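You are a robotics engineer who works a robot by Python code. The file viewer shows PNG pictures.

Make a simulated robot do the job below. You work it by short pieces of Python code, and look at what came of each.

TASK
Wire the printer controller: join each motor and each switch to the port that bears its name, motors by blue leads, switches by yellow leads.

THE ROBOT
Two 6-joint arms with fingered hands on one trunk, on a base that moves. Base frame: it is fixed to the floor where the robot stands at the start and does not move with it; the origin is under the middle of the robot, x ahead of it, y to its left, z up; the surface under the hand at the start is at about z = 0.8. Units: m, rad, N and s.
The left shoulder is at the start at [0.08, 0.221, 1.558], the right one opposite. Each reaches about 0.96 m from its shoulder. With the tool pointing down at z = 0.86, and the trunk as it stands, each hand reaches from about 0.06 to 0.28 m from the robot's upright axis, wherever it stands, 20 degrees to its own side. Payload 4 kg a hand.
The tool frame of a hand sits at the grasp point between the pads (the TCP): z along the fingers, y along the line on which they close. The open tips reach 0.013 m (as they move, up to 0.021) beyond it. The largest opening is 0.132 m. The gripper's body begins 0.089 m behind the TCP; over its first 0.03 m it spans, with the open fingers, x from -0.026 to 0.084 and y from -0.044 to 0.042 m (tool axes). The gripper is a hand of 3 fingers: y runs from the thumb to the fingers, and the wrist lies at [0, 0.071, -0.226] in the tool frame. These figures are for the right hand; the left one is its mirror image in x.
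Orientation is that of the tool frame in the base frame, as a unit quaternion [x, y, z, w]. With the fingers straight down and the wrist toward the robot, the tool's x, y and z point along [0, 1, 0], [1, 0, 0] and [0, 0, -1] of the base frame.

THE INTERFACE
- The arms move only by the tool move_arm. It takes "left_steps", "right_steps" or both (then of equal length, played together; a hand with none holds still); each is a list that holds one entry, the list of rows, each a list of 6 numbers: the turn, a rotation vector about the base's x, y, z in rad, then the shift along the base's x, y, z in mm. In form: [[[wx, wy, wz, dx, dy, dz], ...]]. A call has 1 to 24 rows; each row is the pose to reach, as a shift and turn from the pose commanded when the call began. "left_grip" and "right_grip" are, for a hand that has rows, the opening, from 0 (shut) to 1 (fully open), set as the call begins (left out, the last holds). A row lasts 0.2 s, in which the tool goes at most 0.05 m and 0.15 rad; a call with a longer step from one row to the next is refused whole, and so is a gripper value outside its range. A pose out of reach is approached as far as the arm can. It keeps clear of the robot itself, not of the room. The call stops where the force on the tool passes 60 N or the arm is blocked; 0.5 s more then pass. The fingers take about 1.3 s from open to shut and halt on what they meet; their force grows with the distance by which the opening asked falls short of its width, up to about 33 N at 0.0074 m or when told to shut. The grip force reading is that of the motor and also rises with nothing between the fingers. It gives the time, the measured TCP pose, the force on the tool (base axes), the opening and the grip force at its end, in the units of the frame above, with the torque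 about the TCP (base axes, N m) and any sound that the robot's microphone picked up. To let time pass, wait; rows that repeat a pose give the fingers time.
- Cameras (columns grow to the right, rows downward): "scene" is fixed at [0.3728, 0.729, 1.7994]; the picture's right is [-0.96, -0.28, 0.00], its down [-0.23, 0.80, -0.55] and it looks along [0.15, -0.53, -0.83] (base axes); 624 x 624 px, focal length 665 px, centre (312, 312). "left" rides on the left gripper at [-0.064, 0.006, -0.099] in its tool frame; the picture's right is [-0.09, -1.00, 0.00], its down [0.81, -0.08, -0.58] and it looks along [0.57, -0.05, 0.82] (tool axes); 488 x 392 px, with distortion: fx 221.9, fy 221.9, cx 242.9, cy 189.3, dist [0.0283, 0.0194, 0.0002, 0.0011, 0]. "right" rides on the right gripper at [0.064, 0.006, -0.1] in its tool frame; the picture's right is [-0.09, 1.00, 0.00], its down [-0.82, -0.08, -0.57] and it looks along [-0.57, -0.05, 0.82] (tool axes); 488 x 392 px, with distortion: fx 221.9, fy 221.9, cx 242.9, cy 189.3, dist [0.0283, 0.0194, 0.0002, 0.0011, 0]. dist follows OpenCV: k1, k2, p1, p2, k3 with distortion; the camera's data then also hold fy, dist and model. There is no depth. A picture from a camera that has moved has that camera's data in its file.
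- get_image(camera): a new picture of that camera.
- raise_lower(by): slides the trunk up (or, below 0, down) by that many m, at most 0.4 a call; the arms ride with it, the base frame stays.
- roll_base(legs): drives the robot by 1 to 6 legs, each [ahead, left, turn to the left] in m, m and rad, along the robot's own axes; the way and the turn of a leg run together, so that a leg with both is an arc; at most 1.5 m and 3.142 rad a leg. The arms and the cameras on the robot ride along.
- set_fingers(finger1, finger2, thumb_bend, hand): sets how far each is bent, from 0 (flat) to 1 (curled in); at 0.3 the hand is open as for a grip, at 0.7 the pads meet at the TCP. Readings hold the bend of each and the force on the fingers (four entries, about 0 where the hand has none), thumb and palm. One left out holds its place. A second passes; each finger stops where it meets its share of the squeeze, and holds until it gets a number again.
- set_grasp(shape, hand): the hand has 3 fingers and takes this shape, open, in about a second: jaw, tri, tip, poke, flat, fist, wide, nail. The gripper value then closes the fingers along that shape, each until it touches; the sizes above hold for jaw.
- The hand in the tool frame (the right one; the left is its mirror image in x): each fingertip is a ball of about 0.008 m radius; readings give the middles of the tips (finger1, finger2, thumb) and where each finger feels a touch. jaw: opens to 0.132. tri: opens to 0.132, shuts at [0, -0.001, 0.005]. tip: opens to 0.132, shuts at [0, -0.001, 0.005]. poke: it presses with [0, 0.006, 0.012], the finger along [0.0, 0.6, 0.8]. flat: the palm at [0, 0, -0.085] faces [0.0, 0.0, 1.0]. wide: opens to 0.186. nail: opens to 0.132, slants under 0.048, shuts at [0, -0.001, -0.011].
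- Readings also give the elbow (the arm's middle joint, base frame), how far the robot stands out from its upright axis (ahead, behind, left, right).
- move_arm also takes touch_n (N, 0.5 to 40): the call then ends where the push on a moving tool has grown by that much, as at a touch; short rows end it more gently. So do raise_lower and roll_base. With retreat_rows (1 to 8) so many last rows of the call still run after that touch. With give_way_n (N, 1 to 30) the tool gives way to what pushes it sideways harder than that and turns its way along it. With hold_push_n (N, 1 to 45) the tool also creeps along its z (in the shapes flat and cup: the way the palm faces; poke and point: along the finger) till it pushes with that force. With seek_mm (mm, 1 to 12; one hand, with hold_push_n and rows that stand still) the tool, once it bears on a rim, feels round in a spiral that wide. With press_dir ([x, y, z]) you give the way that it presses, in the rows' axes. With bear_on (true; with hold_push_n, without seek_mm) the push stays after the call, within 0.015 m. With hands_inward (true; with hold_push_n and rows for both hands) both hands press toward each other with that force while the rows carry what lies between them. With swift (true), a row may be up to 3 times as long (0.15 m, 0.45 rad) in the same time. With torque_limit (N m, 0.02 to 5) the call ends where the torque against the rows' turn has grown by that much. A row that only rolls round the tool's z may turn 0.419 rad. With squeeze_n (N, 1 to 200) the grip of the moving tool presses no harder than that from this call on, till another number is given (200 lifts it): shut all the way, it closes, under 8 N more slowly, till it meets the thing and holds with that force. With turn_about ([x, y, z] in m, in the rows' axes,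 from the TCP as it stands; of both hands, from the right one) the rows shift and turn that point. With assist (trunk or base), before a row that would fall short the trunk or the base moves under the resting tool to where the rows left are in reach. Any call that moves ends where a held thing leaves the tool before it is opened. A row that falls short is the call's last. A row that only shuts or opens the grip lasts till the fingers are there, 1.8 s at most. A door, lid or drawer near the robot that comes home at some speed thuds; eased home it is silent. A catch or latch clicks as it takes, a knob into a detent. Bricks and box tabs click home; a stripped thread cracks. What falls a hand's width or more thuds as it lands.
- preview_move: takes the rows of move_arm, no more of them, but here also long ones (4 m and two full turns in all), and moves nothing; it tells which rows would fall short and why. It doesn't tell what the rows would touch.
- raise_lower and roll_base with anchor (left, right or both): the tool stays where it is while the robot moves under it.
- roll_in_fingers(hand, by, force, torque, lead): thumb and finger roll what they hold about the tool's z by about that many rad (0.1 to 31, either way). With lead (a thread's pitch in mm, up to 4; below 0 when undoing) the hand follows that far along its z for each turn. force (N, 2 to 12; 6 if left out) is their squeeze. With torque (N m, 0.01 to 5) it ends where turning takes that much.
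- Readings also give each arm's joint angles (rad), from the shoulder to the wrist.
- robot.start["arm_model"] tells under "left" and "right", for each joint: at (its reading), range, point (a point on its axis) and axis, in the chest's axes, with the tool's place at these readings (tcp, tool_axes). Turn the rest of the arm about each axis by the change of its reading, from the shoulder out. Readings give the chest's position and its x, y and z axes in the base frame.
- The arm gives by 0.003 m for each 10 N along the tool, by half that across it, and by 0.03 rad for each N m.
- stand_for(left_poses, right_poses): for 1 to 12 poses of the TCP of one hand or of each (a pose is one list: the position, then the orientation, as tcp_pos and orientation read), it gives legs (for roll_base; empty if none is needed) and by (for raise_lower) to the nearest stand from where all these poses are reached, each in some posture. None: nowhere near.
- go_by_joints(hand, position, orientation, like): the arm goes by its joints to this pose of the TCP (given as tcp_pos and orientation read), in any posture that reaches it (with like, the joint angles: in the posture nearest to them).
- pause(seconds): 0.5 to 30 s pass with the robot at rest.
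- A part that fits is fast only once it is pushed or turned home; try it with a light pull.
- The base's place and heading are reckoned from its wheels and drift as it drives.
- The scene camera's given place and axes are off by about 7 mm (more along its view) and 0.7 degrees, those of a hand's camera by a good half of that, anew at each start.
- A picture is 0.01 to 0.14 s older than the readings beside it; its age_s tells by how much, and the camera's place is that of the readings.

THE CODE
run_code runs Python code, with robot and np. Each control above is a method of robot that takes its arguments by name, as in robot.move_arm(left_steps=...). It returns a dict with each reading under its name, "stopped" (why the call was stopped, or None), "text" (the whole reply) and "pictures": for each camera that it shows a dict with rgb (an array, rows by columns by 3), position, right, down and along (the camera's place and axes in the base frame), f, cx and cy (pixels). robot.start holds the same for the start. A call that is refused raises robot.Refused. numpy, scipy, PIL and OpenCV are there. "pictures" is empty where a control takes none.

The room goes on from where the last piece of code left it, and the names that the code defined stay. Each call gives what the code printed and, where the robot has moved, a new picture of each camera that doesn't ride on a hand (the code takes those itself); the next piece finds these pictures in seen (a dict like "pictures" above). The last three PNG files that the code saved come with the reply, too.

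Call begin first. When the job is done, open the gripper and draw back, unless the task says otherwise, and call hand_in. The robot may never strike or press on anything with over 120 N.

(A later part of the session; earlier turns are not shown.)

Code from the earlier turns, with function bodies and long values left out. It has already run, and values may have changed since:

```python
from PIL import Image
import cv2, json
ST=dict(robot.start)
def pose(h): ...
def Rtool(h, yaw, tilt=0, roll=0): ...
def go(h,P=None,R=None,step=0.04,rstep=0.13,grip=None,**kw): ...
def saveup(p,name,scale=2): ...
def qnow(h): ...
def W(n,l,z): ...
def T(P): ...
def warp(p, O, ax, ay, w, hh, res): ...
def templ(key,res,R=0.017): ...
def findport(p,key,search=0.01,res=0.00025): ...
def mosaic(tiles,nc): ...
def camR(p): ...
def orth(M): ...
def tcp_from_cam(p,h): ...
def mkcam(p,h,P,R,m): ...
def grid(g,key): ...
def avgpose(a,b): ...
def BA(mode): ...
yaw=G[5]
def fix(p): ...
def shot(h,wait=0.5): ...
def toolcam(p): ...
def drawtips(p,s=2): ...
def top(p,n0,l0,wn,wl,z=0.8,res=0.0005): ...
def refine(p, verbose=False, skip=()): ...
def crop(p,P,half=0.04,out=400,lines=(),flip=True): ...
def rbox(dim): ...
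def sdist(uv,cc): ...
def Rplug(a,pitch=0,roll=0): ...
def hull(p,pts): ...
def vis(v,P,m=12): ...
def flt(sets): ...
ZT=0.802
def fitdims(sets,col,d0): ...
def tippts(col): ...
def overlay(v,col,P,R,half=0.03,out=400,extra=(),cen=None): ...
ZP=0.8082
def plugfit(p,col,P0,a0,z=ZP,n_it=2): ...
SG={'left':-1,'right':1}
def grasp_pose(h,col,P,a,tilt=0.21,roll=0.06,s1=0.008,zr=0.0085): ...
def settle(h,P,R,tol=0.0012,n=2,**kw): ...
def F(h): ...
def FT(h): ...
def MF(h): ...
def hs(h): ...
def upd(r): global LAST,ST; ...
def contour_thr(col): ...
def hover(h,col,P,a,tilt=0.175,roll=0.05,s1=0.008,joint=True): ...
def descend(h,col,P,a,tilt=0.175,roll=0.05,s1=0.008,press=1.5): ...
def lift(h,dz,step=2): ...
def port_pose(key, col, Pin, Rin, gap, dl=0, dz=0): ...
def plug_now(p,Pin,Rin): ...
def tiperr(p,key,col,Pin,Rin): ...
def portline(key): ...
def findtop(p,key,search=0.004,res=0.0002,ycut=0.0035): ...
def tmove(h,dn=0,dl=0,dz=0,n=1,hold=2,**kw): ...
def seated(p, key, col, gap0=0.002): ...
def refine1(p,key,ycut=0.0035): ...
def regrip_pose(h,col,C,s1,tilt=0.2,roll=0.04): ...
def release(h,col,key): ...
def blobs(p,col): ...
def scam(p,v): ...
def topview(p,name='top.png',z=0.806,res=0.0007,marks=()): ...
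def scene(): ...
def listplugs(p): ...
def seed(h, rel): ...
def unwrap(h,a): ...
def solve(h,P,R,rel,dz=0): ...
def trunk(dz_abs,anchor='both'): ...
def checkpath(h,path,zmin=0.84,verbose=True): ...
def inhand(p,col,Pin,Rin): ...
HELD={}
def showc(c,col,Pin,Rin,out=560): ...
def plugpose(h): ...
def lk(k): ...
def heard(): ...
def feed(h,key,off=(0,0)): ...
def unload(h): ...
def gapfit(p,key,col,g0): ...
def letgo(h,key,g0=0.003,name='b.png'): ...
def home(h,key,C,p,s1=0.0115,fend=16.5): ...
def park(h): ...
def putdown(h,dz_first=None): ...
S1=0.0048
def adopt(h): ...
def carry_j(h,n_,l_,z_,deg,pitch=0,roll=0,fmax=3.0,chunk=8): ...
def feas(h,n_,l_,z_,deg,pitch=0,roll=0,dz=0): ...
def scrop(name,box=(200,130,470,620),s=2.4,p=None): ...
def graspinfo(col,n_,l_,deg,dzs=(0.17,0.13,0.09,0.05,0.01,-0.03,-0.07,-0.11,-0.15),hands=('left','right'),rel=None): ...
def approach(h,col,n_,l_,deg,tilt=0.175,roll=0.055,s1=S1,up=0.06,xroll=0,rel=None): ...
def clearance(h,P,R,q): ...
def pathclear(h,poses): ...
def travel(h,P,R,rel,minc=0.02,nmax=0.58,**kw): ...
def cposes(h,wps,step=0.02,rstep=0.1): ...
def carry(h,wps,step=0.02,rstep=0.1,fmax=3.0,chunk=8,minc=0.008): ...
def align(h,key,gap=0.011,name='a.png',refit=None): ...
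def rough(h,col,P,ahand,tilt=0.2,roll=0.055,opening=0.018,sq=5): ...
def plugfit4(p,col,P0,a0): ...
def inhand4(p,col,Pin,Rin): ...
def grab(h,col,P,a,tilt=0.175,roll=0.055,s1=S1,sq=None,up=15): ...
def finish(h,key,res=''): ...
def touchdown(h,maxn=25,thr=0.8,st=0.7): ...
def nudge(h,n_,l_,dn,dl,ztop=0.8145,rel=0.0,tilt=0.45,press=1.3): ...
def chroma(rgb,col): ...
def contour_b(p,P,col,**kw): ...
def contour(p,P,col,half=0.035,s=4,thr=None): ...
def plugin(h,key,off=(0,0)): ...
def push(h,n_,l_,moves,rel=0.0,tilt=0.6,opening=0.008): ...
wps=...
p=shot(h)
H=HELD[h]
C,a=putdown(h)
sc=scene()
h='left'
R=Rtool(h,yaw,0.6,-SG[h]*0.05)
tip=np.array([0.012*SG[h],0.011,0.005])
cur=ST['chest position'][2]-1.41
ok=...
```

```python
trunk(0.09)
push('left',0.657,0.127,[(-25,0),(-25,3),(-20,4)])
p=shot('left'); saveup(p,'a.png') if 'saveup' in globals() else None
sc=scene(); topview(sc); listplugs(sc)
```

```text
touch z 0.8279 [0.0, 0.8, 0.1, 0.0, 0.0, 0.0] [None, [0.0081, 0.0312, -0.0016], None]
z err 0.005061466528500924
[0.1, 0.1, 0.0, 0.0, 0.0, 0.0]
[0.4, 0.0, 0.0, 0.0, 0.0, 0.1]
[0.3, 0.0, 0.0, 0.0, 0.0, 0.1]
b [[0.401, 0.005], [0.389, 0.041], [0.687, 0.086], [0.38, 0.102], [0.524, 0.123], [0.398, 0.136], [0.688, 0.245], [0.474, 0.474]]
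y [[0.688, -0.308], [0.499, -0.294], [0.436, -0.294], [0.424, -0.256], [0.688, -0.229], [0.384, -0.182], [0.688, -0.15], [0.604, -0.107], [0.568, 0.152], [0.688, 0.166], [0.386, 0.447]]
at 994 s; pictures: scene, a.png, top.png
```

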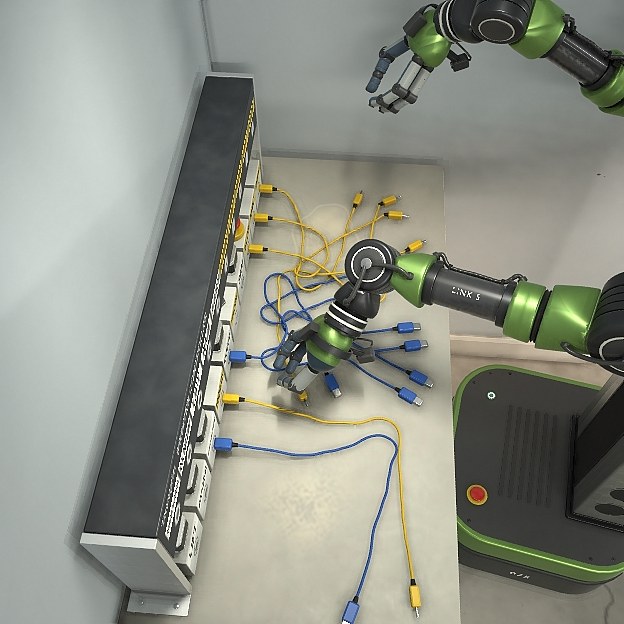

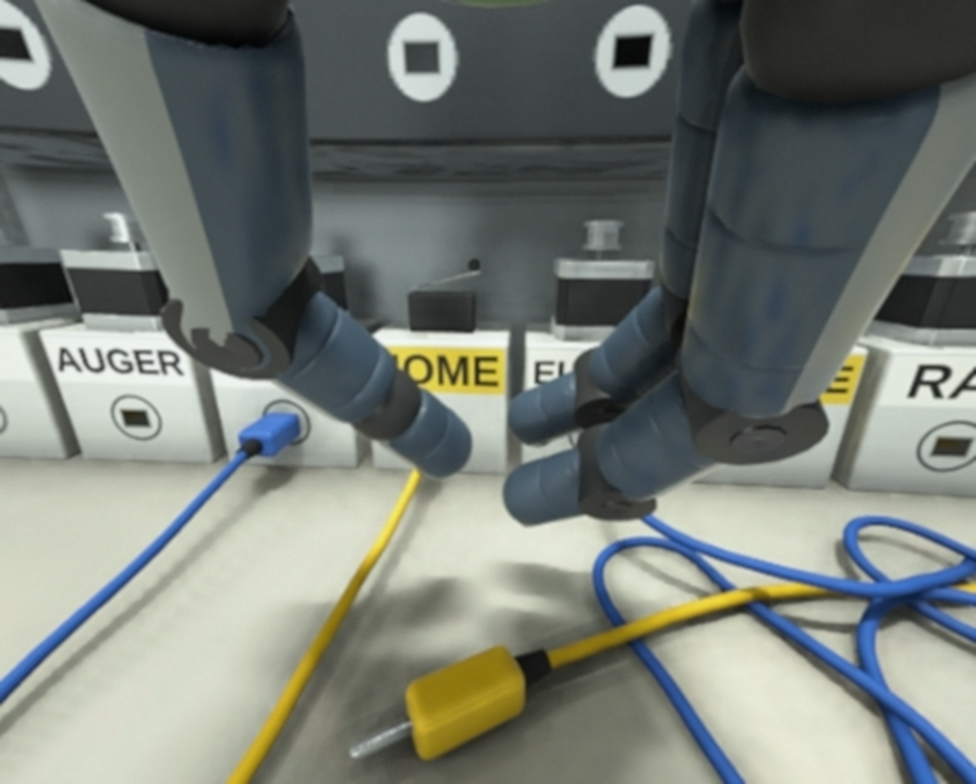

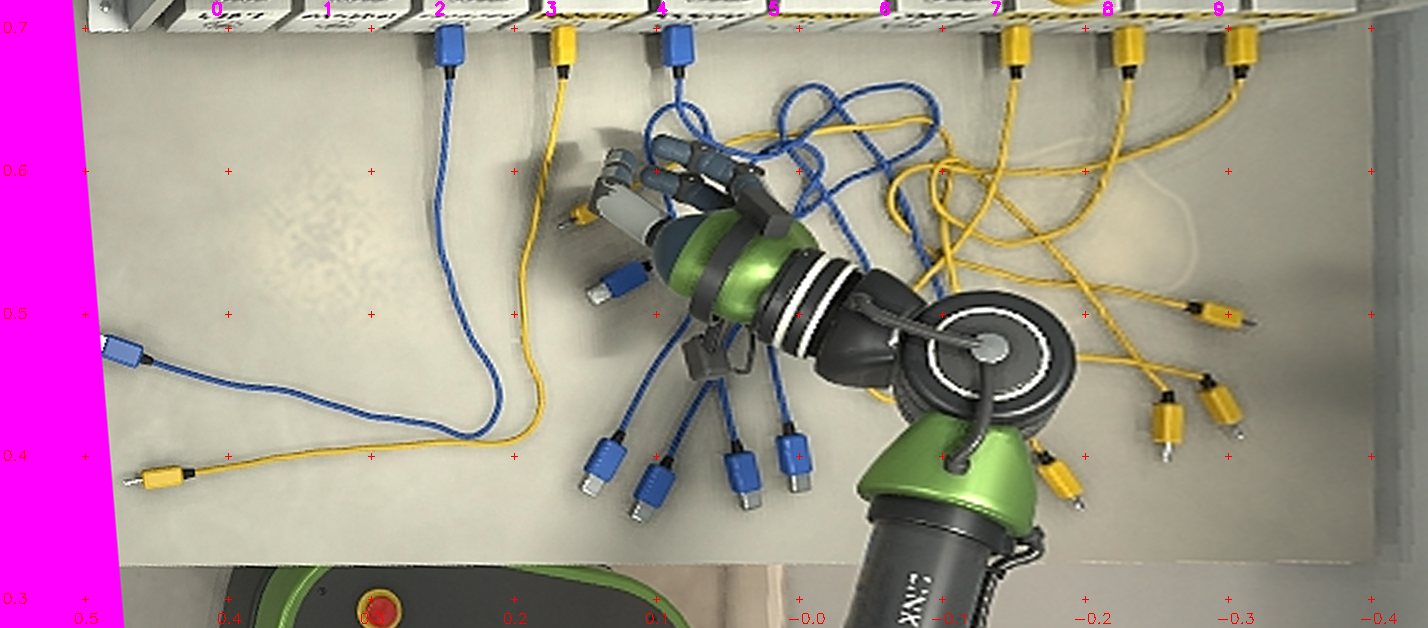

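```python
P,a,e=plugfit(p,'y',W(0.572,0.143,ZP),yaw+np.radians(118)); print(T(P),np.degrees(a-yaw),e)
graspinfo('y',round(T(P)[0],3),round(T(P)[1],3),round(np.degrees(a-yaw)),dzs=(0.17,0.15,0.13,0.11,0.09,0.07),hands=('left',))
```

```text
[0.5743 0.1448 0.8082] 120.06498061908269 0.4362579515643006
y 0.574 0.145 120 l: [0.11] 0.15/0.09 q7 0.7; [0.09] 0.19/0.02 q7 0.7; [0.07] 0.09/-- q7 0.7;
at 994 s; pictures: none, as the robot has not moved
```

```python
lift(h,40,10); trunk(0.11)
col='y'
P,a=approach(h,col,0.574,0.145,120,xroll=0.15)
```

```text
plug [0.5733 0.1452 0.8082] 118.9 0.1
plug [0.5741 0.1458 0.8082] 119.03278568669784 0.19707521565055686
at 1003 s; pictures: scene, a.png
```

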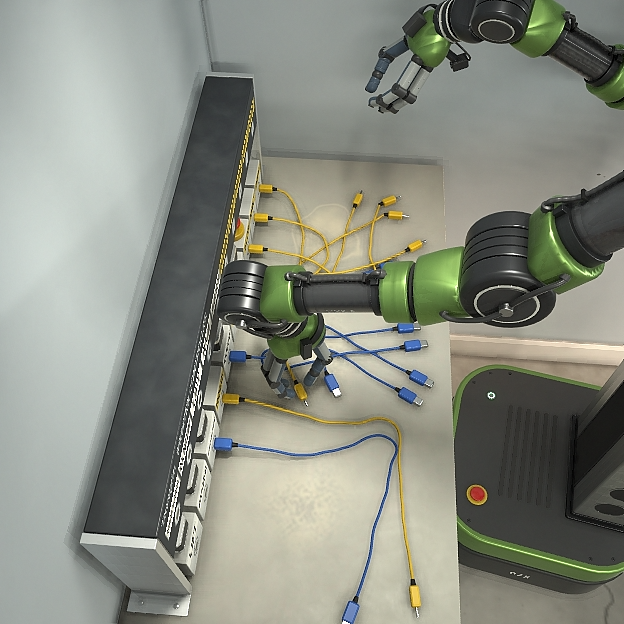

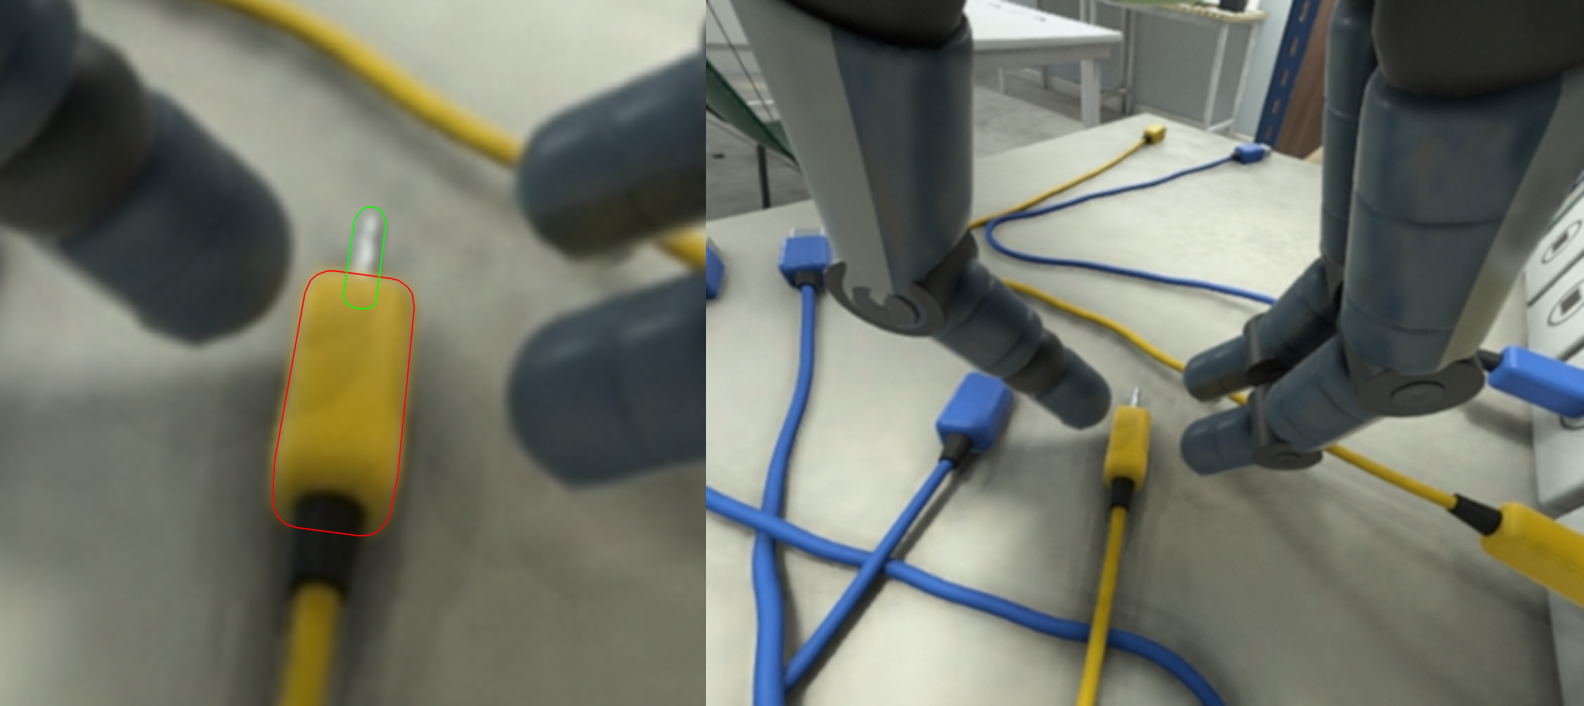

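```python
ok=grab(h,col,P,a)
if ok: adopt(h)
for w in [(0.56,0.14,0.835,115,0,-10),(0.55,0.12,0.84,90,0,-15),(0.55,0.11,0.84,60,0,-15),(0.55,0.10,0.84,30,0,-5),(0.56,0.08,0.84,0,0,0),(0.6,0.04,0.845,0,0,0),(0.635,0.019,0.838,0,0,0)]:
    print(w,[feas(h,*w,dz=d-0.11) for d in (0.11,0.08,0.05,0.02,0.0)])
```

```text
Traceback (most recent call last):
  File "code96", line 1, in <module>
    ok=grab(h,col,P,a)
  File "code72", line 5, in grab
    Pg,Rg=grasp_pose(h,col,P,a,tilt,roll,s1); q,ok,m=solve(h,Pg,Rg,unwrap(h,a)); c=clearance(h,Pg,Rg,qnow(h) if not ok else q); assert c[0]>0.003,c
                                                                                                                                       ^^^^^^^^^^
AssertionError: (np.float64(-0.010562755952504277), 'panel')
at 1003 s; pictures: none, as the robot has not moved
```

```python
print('now',clearance(h,*pose(h),qnow(h)))
for tilt in (0.175,0.12,0.07):
    for roll in (0.055,0.1,0.15,0.2):
        Pg,Rg=grasp_pose(h,col,P,a,tilt,roll,S1); q,ok,m=solve(h,Pg,Rg,unwrap(h,a)); print(tilt,roll,ok,round(m,2),clearance(h,Pg,Rg,q))
```

```text
now (np.float64(-0.003464268568602019), 'panel')
0.175 0.055 True 0.23 (np.float64(-0.010562755952504277), 'panel')
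0.175 0.1 True 0.27 (np.float64(-0.001470550449213237), 'panel')
0.175 0.15 True 0.27 (np.float64(0.00873244147848723), 'panel')
0.175 0.2 True 0.28 (np.float64(0.019016600792419902), 'panel')
0.12 0.055 True 0.25 (np.float64(-0.004443656376253491), 'panel')
0.12 0.1 True 0.25 (np.float64(0.004721502365117536), 'panel')
0.12 0.15 True 0.27 (np.float64(0.015005163492271378), 'panel')
0.12 0.2 True 0.28 (np.float64(0.02536938708858244), 'panel')
0.07 0.055 True 0.24 (np.float64(0.0011412668165314277), 'panel')
0.07 0.1 True 0.25 (np.float64(0.01034927007896319), 'panel')
0.07 0.15 True 0.27 (np.float64(0.020680308318981766), 'panel')
0.07 0.2 True 0.29 (np.float64(0.02988819586246784), 'table')
at 1003 s; pictures: none, as the robot has not moved
```

```python
upd(robot.pause(seconds=0.5)); print(T(MF(h)))
for tilt,roll in ((0.175,0.055),(0.14,0.105),(0.12,0.095),(0.1,0.085)):
    Pg,Rg=grasp_pose(h,col,P,a,tilt,roll,S1); q,ok,m=solve(h,Pg,Rg,unwrap(h,a)); c1=clearance(h,Pg,Rg,q)
    Pin=Rg.T@(P-Pg); Rin=Rg.T@Rplug(a)
    Pt,Rt=port_pose(('D',5),col,Pin,Rin,-0.011); q,ok,m=solve(h,Pt,Rt,0,-0.11); print(tilt,roll,c1,ok,round(m,2),clearance(h,Pt,Rt,q),T(Pt))
```

```text
[ 0.0767 -0.025  -0.04  ]
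0.175 0.055 (np.float64(-0.010562708134862209), 'panel') True 0.33 (np.float64(-0.0011617406445246694), 'panel') [0.6774 0.0177 0.8351]
0.14 0.105 (np.float64(0.003490559731021581), 'panel') True 0.33 (np.float64(-0.0059404502515856186), 'panel') [0.6775 0.018  0.834 ]
0.12 0.095 (np.float64(0.0036985975166799467), 'panel') True 0.33 (np.float64(-0.008669321093359486), 'panel') [0.6776 0.0179 0.8339]
0.1 0.085 (np.float64(0.003901508556480582), 'panel') True 0.32 (np.float64(-0.01), 'panel') [0.6776 0.0179 0.8338]
at 1003 s; pictures: scene
```

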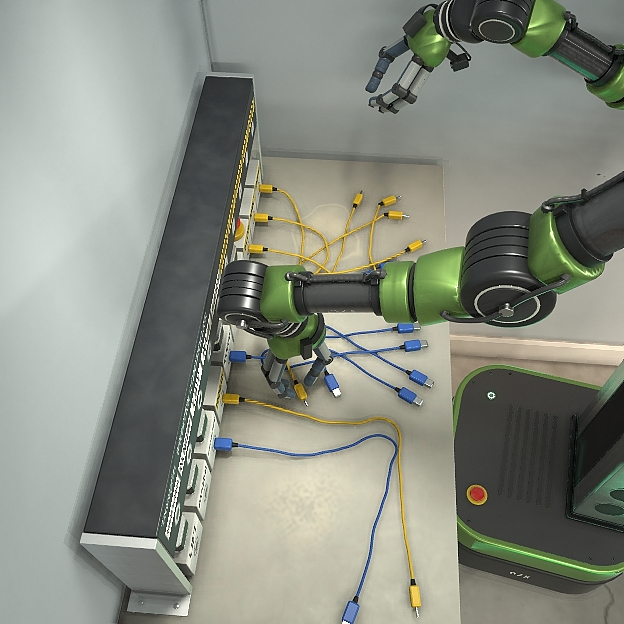

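```python
Pg,Rg=grasp_pose(h,col,P,a,0.12,0.10,S1); go(h,Pg+[0,0,0.02],Rg,step=0.005,rstep=0.03)
ok=grab(h,col,P,a,tilt=0.12,roll=0.10,up=8)
if ok:
    adopt(h)
    for w in [(0.56,0.145,0.816,108,0,0),(0.56,0.145,0.816,100,0,0)]: print(w,feas(h,*w))
```

```text
down: z-err 1.4 [0.0, 0.0, 0.1, 0.1, 4.1, 0.1] [None, None, [-0.0049, -0.0194, 0.0138]]
Pin [ 1.2791 -1.1643  7.7385] off [-1.1514 -0.1889 -1.6424] dyaw -0.0 pitch 4.6 0.13
Pin [ 1.3502 -1.8783  8.1326] pitch 5.5 [0.0, 0.0, 0.0, 0.1, 3.3, 0.0]
0.0124 [3.4, 3.4, 0.0, 0.1, 6.8, 0.0] [[-0.0117, 0.0054, 0.0042], [0.0126, 0.0064, 0.0042], [-0.0004, -0.0067, 0.004]]
moved in hand [ 0.0945 -1.3968 -0.572  -7.1111  0.2517]
(0.56, 0.145, 0.816, 108, 0, 0) 0.15
(0.56, 0.145, 0.816, 100, 0, 0) 0.13
at 1015 s; pictures: scene, b.png
```

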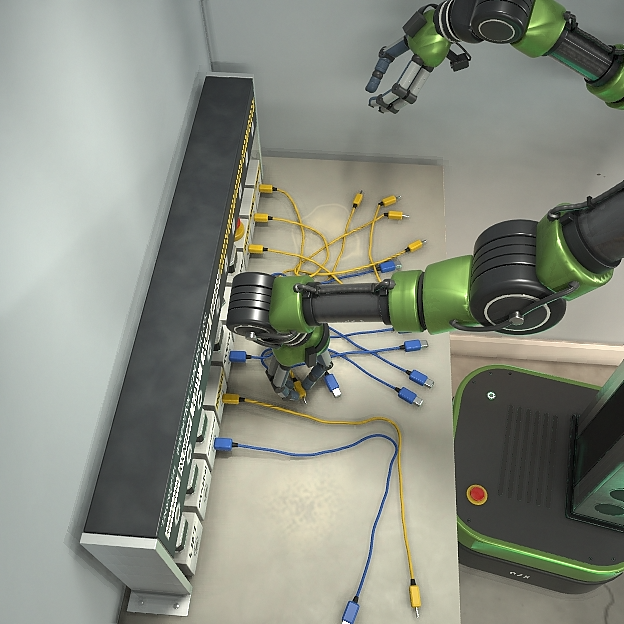

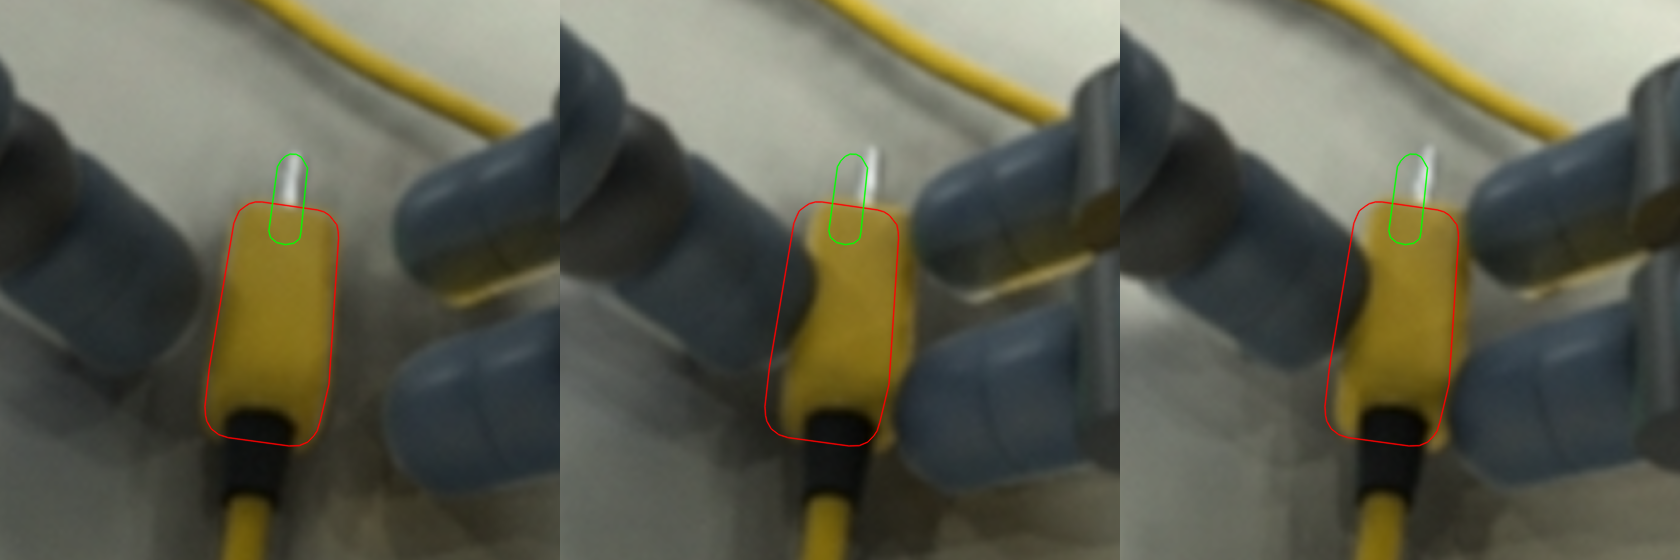

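```python
ok=carry(h,[(0.56,0.147,0.815,104,0,0)],step=0.005,rstep=0.05,minc=0.0)
C,a=putdown(h); print(T(C),np.degrees(a-yaw))
p=shot(h); P,a,e=plugfit(p,col,np.array([C[0],C[1],ZP]),a); print(T(P),np.degrees(a-yaw),e)
Pg,Rg=grasp_pose(h,col,P,a,0.175,0.055,S1); q,ok,m=solve(h,Pg,Rg,unwrap(h,a)); print(ok,m,clearance(h,Pg,Rg,q))
Image.fromarray(overlay(p,col,P,Rplug(a),out=700,half=0.05)).save('a.png')
```

```text
carried; joint margin 0.14, clearance 0.007 panel, max force 0.9
[0.5596 0.1467 0.8072] 104.16085378771571
[0.558  0.1451 0.8082] 116.55508691832027 0.13255185918882262
True 0.206046913893134 (np.float64(0.006036994609812052), 'panel')
at 1022 s; pictures: scene, a.png
```

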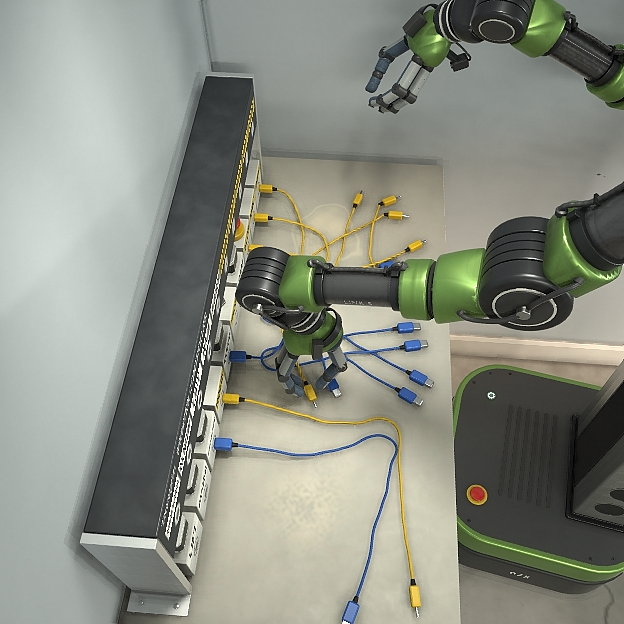

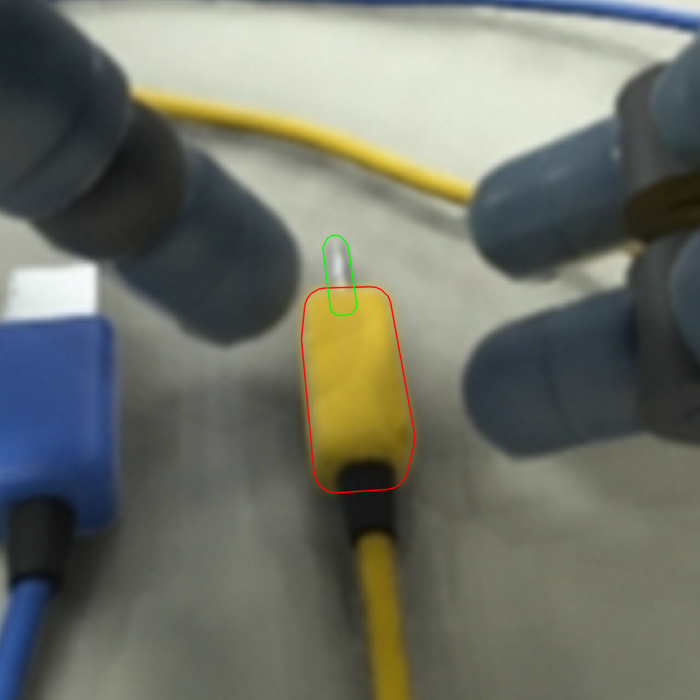

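```python
P,a,p=hover(h,col,P,a,0.175,0.06)
ok=grab(h,col,P,a)
if ok:
    adopt(h)
    for w in [(0.545,0.135,0.835,110,0,-10),(0.53,0.12,0.84,90,0,-15),(0.52,0.10,0.845,60,0,-15),(0.52,0.07,0.85,30,0,-5),(0.53,0.04,0.85,0,0,0),(0.58,0.02,0.845,0,0,0),(0.635,0.019,0.838,0,0,0)]:
        print(w,[feas(h,*w,dz=d-0.11) for d in (0.13,0.11,0.08,0.05,0.02,0.0)])
```

```text
plug [0.558  0.1462 0.8082] 116.22576905237128 0.12906766330561936
down: z-err 0.0 [0.0, 0.0, 0.0, 0.0, 1.7, 0.0] [None, None, [-0.0049, -0.0199, 0.014]]
Pin [ 1.9797 -0.7329  8.0741] off [-0.0681 -0.4998  0.5395] dyaw 0.2 pitch 2.2 0.12
Pin [ 2.0359 -1.1413  8.1544] pitch 2.1 [0.0, 0.0, 0.0, 0.1, 2.8, 0.0]
0.0102 [2.9, 2.6, 0.0, 0.1, 5.6, 0.1] [[-0.0121, 0.006, 0.0046], [0.0109, 0.006, 0.0052], [0.0, -0.0074, 0.0043]]
moved in hand [ 1.0096 -0.5016  1.273   3.3495  0.1933]
(0.545, 0.135, 0.835, 110, 0, -10) [np.float64(0.19), np.float64(0.12), np.float64(0.02), None, None, None]
(0.53, 0.12, 0.84, 90, 0, -15) [np.float64(0.19), np.float64(0.13), np.float64(0.03), None, None, None]
(0.52, 0.1, 0.845, 60, 0, -15) [np.float64(0.22), np.float64(0.16), np.float64(0.07), None, None, None]
(0.52, 0.07, 0.85, 30, 0, -5) [np.float64(0.2), np.float64(0.15), np.float64(0.07), None, None, None]
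(0.53, 0.04, 0.85, 0, 0, 0) [np.float64(0.38), np.float64(0.33), np.float64(0.26), np.float64(0.19), np.float64(0.12), np.float64(0.08)]
(0.58, 0.02, 0.845, 0, 0, 0) [np.float64(0.46), np.float64(0.4), np.float64(0.32), np.float64(0.25), np.float64(0.18), np.float64(0.13)]
(0.635, 0.019, 0.838, 0, 0, 0) [np.float64(0.34), np.float64(0.49), np.float64(0.44), np.float64(0.36), np.float64(0.28), np.float64(0.23)]
at 1037 s; pictures: scene, b.png
```

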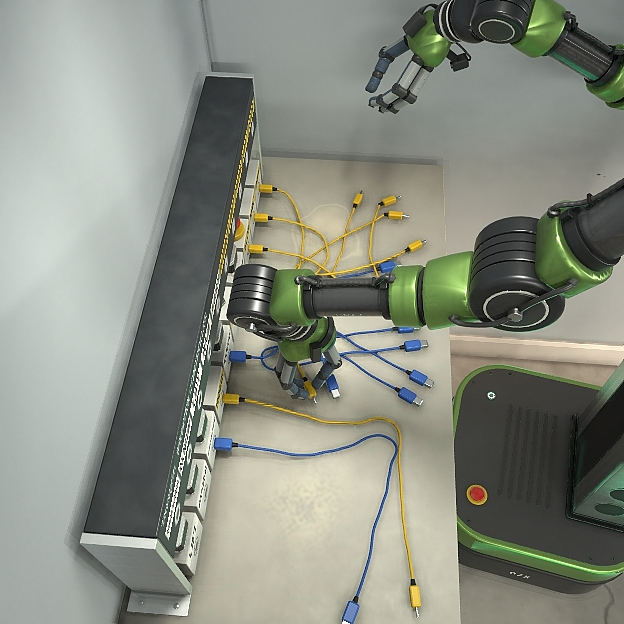

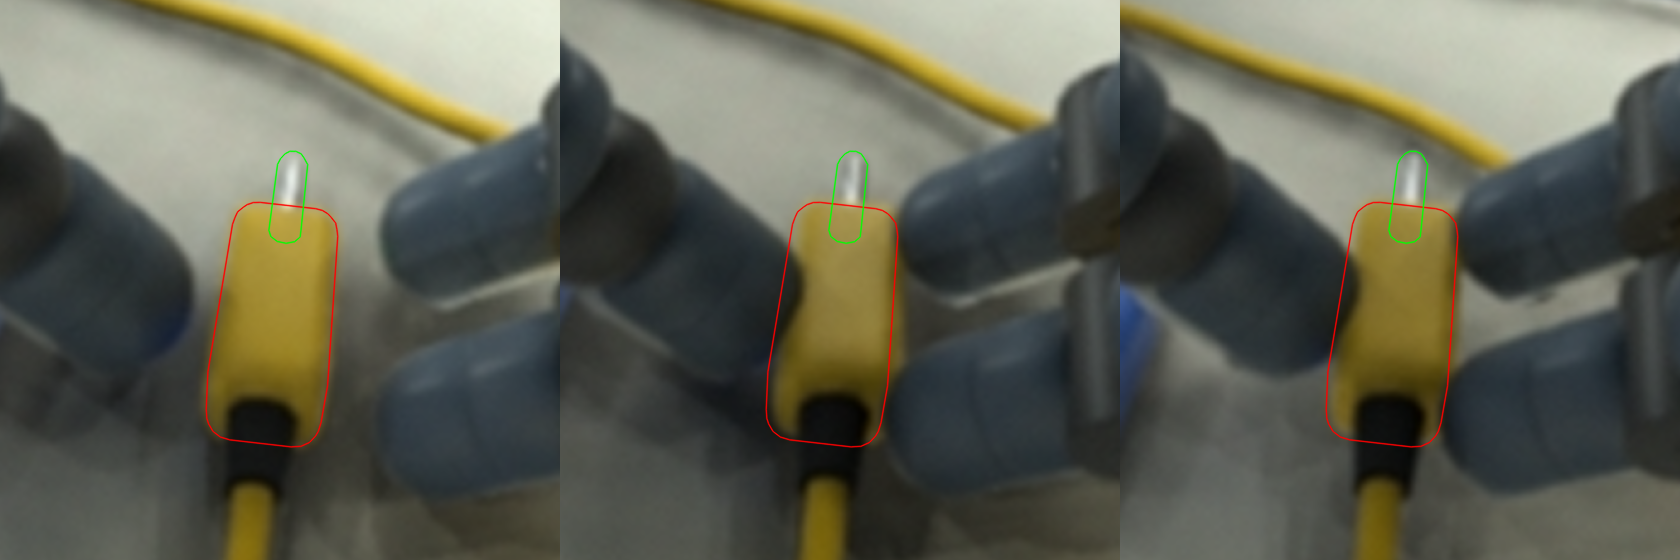

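```python
ok=carry(h,[(0.545,0.135,0.838,110,0,-10),(0.53,0.12,0.845,90,0,-15),(0.525,0.10,0.848,60,0,-15),(0.53,0.07,0.85,30,0,-5),(0.55,0.04,0.85,5,0,0)],minc=0.004)
def look(h,name='a.png'):
    p=shot(h); H=HELD[h]
    print('in hand',inhand(p,H['col'],H['Pin'],H['Rin'])[1],ST[h+'_finger forces'],ST[h+'_width'])
    Image.fromarray(np.hstack([overlay(toolcam(p),H['col'],H['Pin'],H['Rin'],out=705,half=0.035),cv2.resize(p['rgb'][::-1,::-1],None,fx=1.8,fy=1.8,interpolation=cv2.INTER_CUBIC)[:705]])).save(name)
    return p
p=look(h)
sc=scene(); topview(sc)
```

```text
carried; joint margin 0.10, clearance 0.024 panel, max force 1.0
in hand [-0.4631  1.2469  3.9412  0.3533] [2.6, 2.3, 0.0, 0.0, 5.1, 0.1] 0.0104
at 1045 s; pictures: scene, a.png, top.png
```

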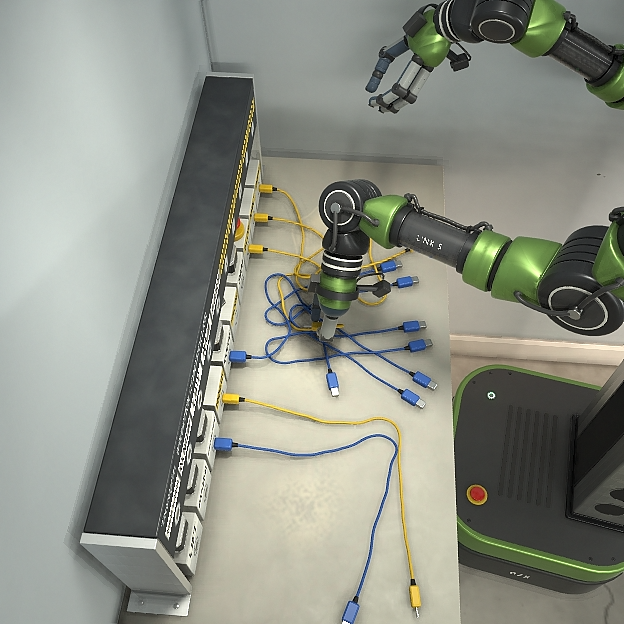

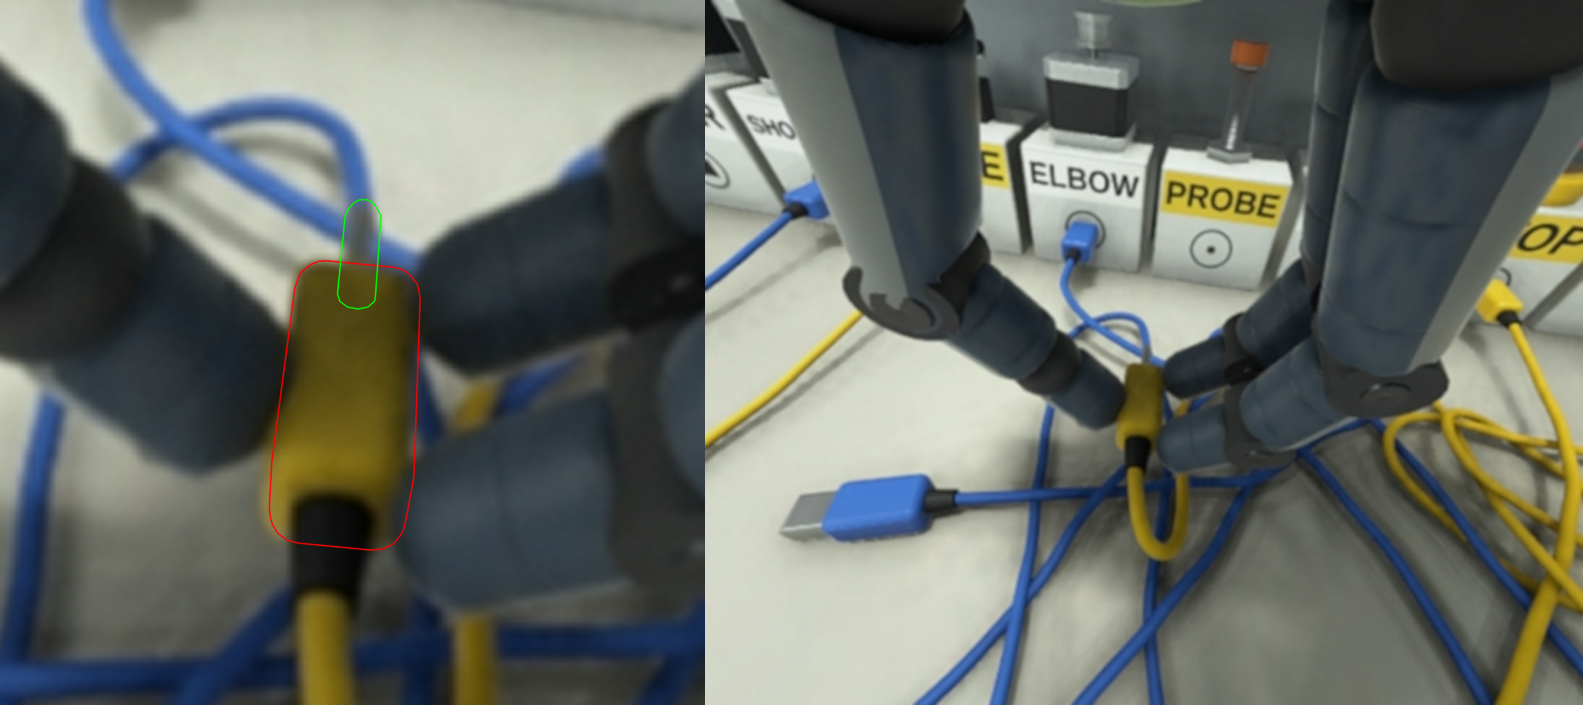

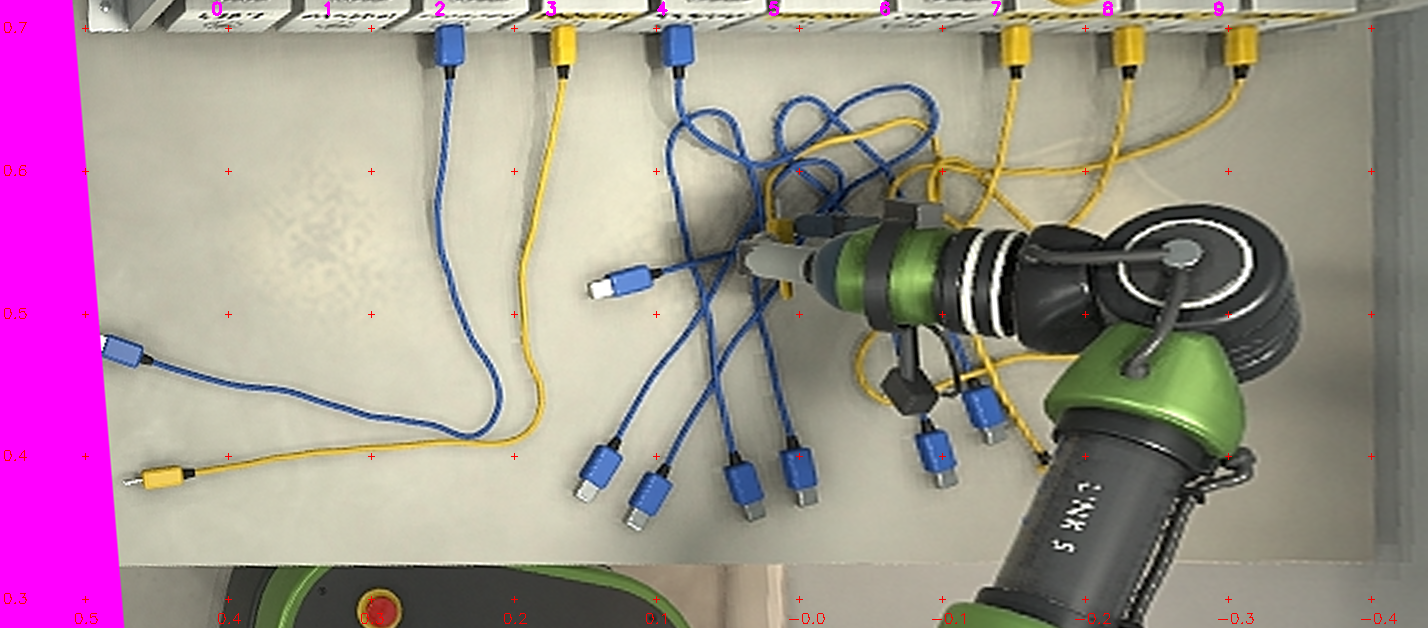

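```python
cur=ST['chest position'][2]-1.41
print([(d,feas(h,0.684,0.019,0.827,0,dz=d-cur)) for d in (0.11,0.08,0.05,0.02,0.0,-0.03)])
trunk(0.03)
ok=carry(h,[(0.60,0.035,0.845,0,0,0),(0.635,0.024,0.838,0,0,0)],step=0.012)
p=look(h,'b.png')
key=('D',5)
p=align(h,key)
```

```text
[(0.11, None), (0.08, np.float64(0.16)), (0.05, np.float64(0.42)), (0.02, np.float64(0.42)), (0.0, np.float64(0.36)), (-0.03, np.float64(0.28))]
carried; joint margin 0.14, clearance 0.045 panel, max force 1.5
in hand [-28.6074  10.7012   1.4643   0.3287] [3.7, 0.1, 0.0, 0.0, 3.8, 0.0] 0.0068
PLUG MOVED IN HAND [-23.1406  10.6894  -0.4879   1.0238] [ 0.     0.    -0.     0.208] [3.7, 0.1, 0.0, 0.0, 3.8, 0.0] [[-0.0089, 0.0058, 0.0041], None, [-0.0034, -0.0066, 0.0043]]
at 1051 s; pictures: scene, b.png, a.png
```

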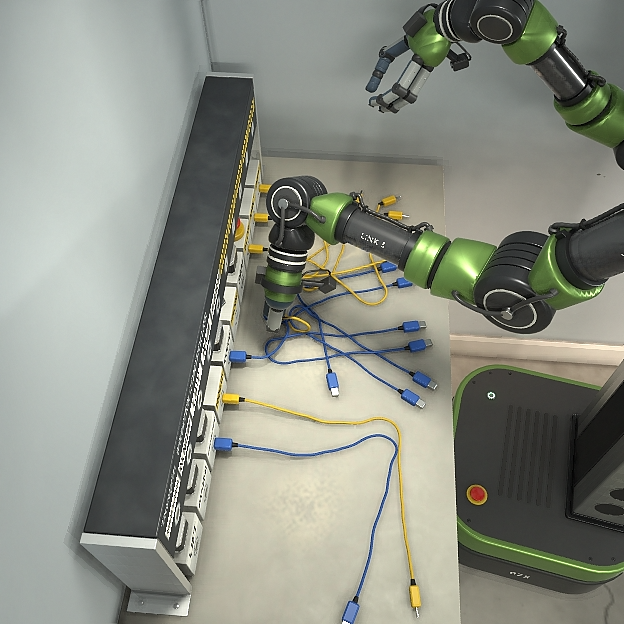

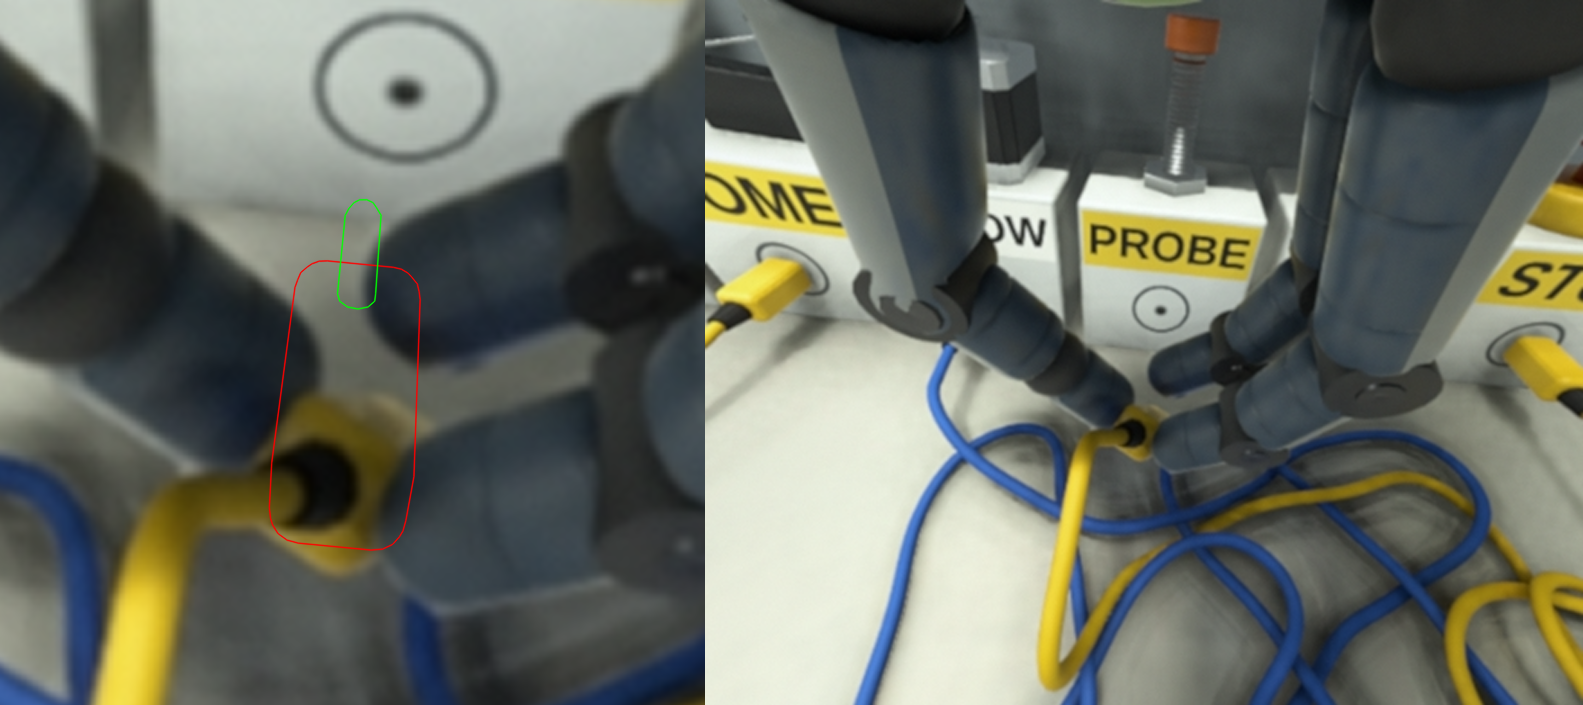

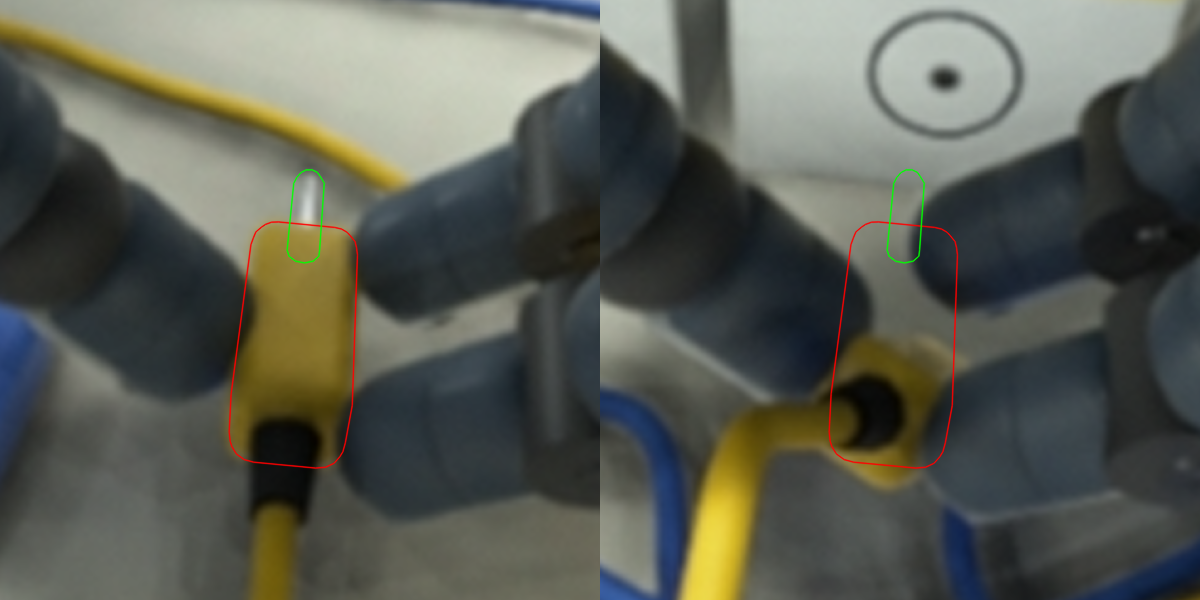

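```python
ok=carry(h,[(0.61,0.035,0.862,0,0,0),(0.56,0.05,0.862,10,0,0)],step=0.012)
trunk(0.11)
ok=carry(h,[(0.535,0.08,0.855,35,0,-5),(0.53,0.11,0.848,60,0,-15),(0.54,0.135,0.845,90,0,-15),(0.555,0.15,0.84,105,0,-10)],minc=0.004)
p=look(h)
sc=scene(); topview(sc)
```

```text
carried; joint margin 0.07, clearance 0.055 panel, max force 1.2
carried; joint margin 0.09, clearance 0.057 panel, max force 1.1
in hand [  3.6349  -4.197  -15.181    2.6716] [2.7, 0.0, 0.0, 0.1, 2.7, 0.0] 0.0073
at 1061 s; pictures: scene, a.png, top.png
```

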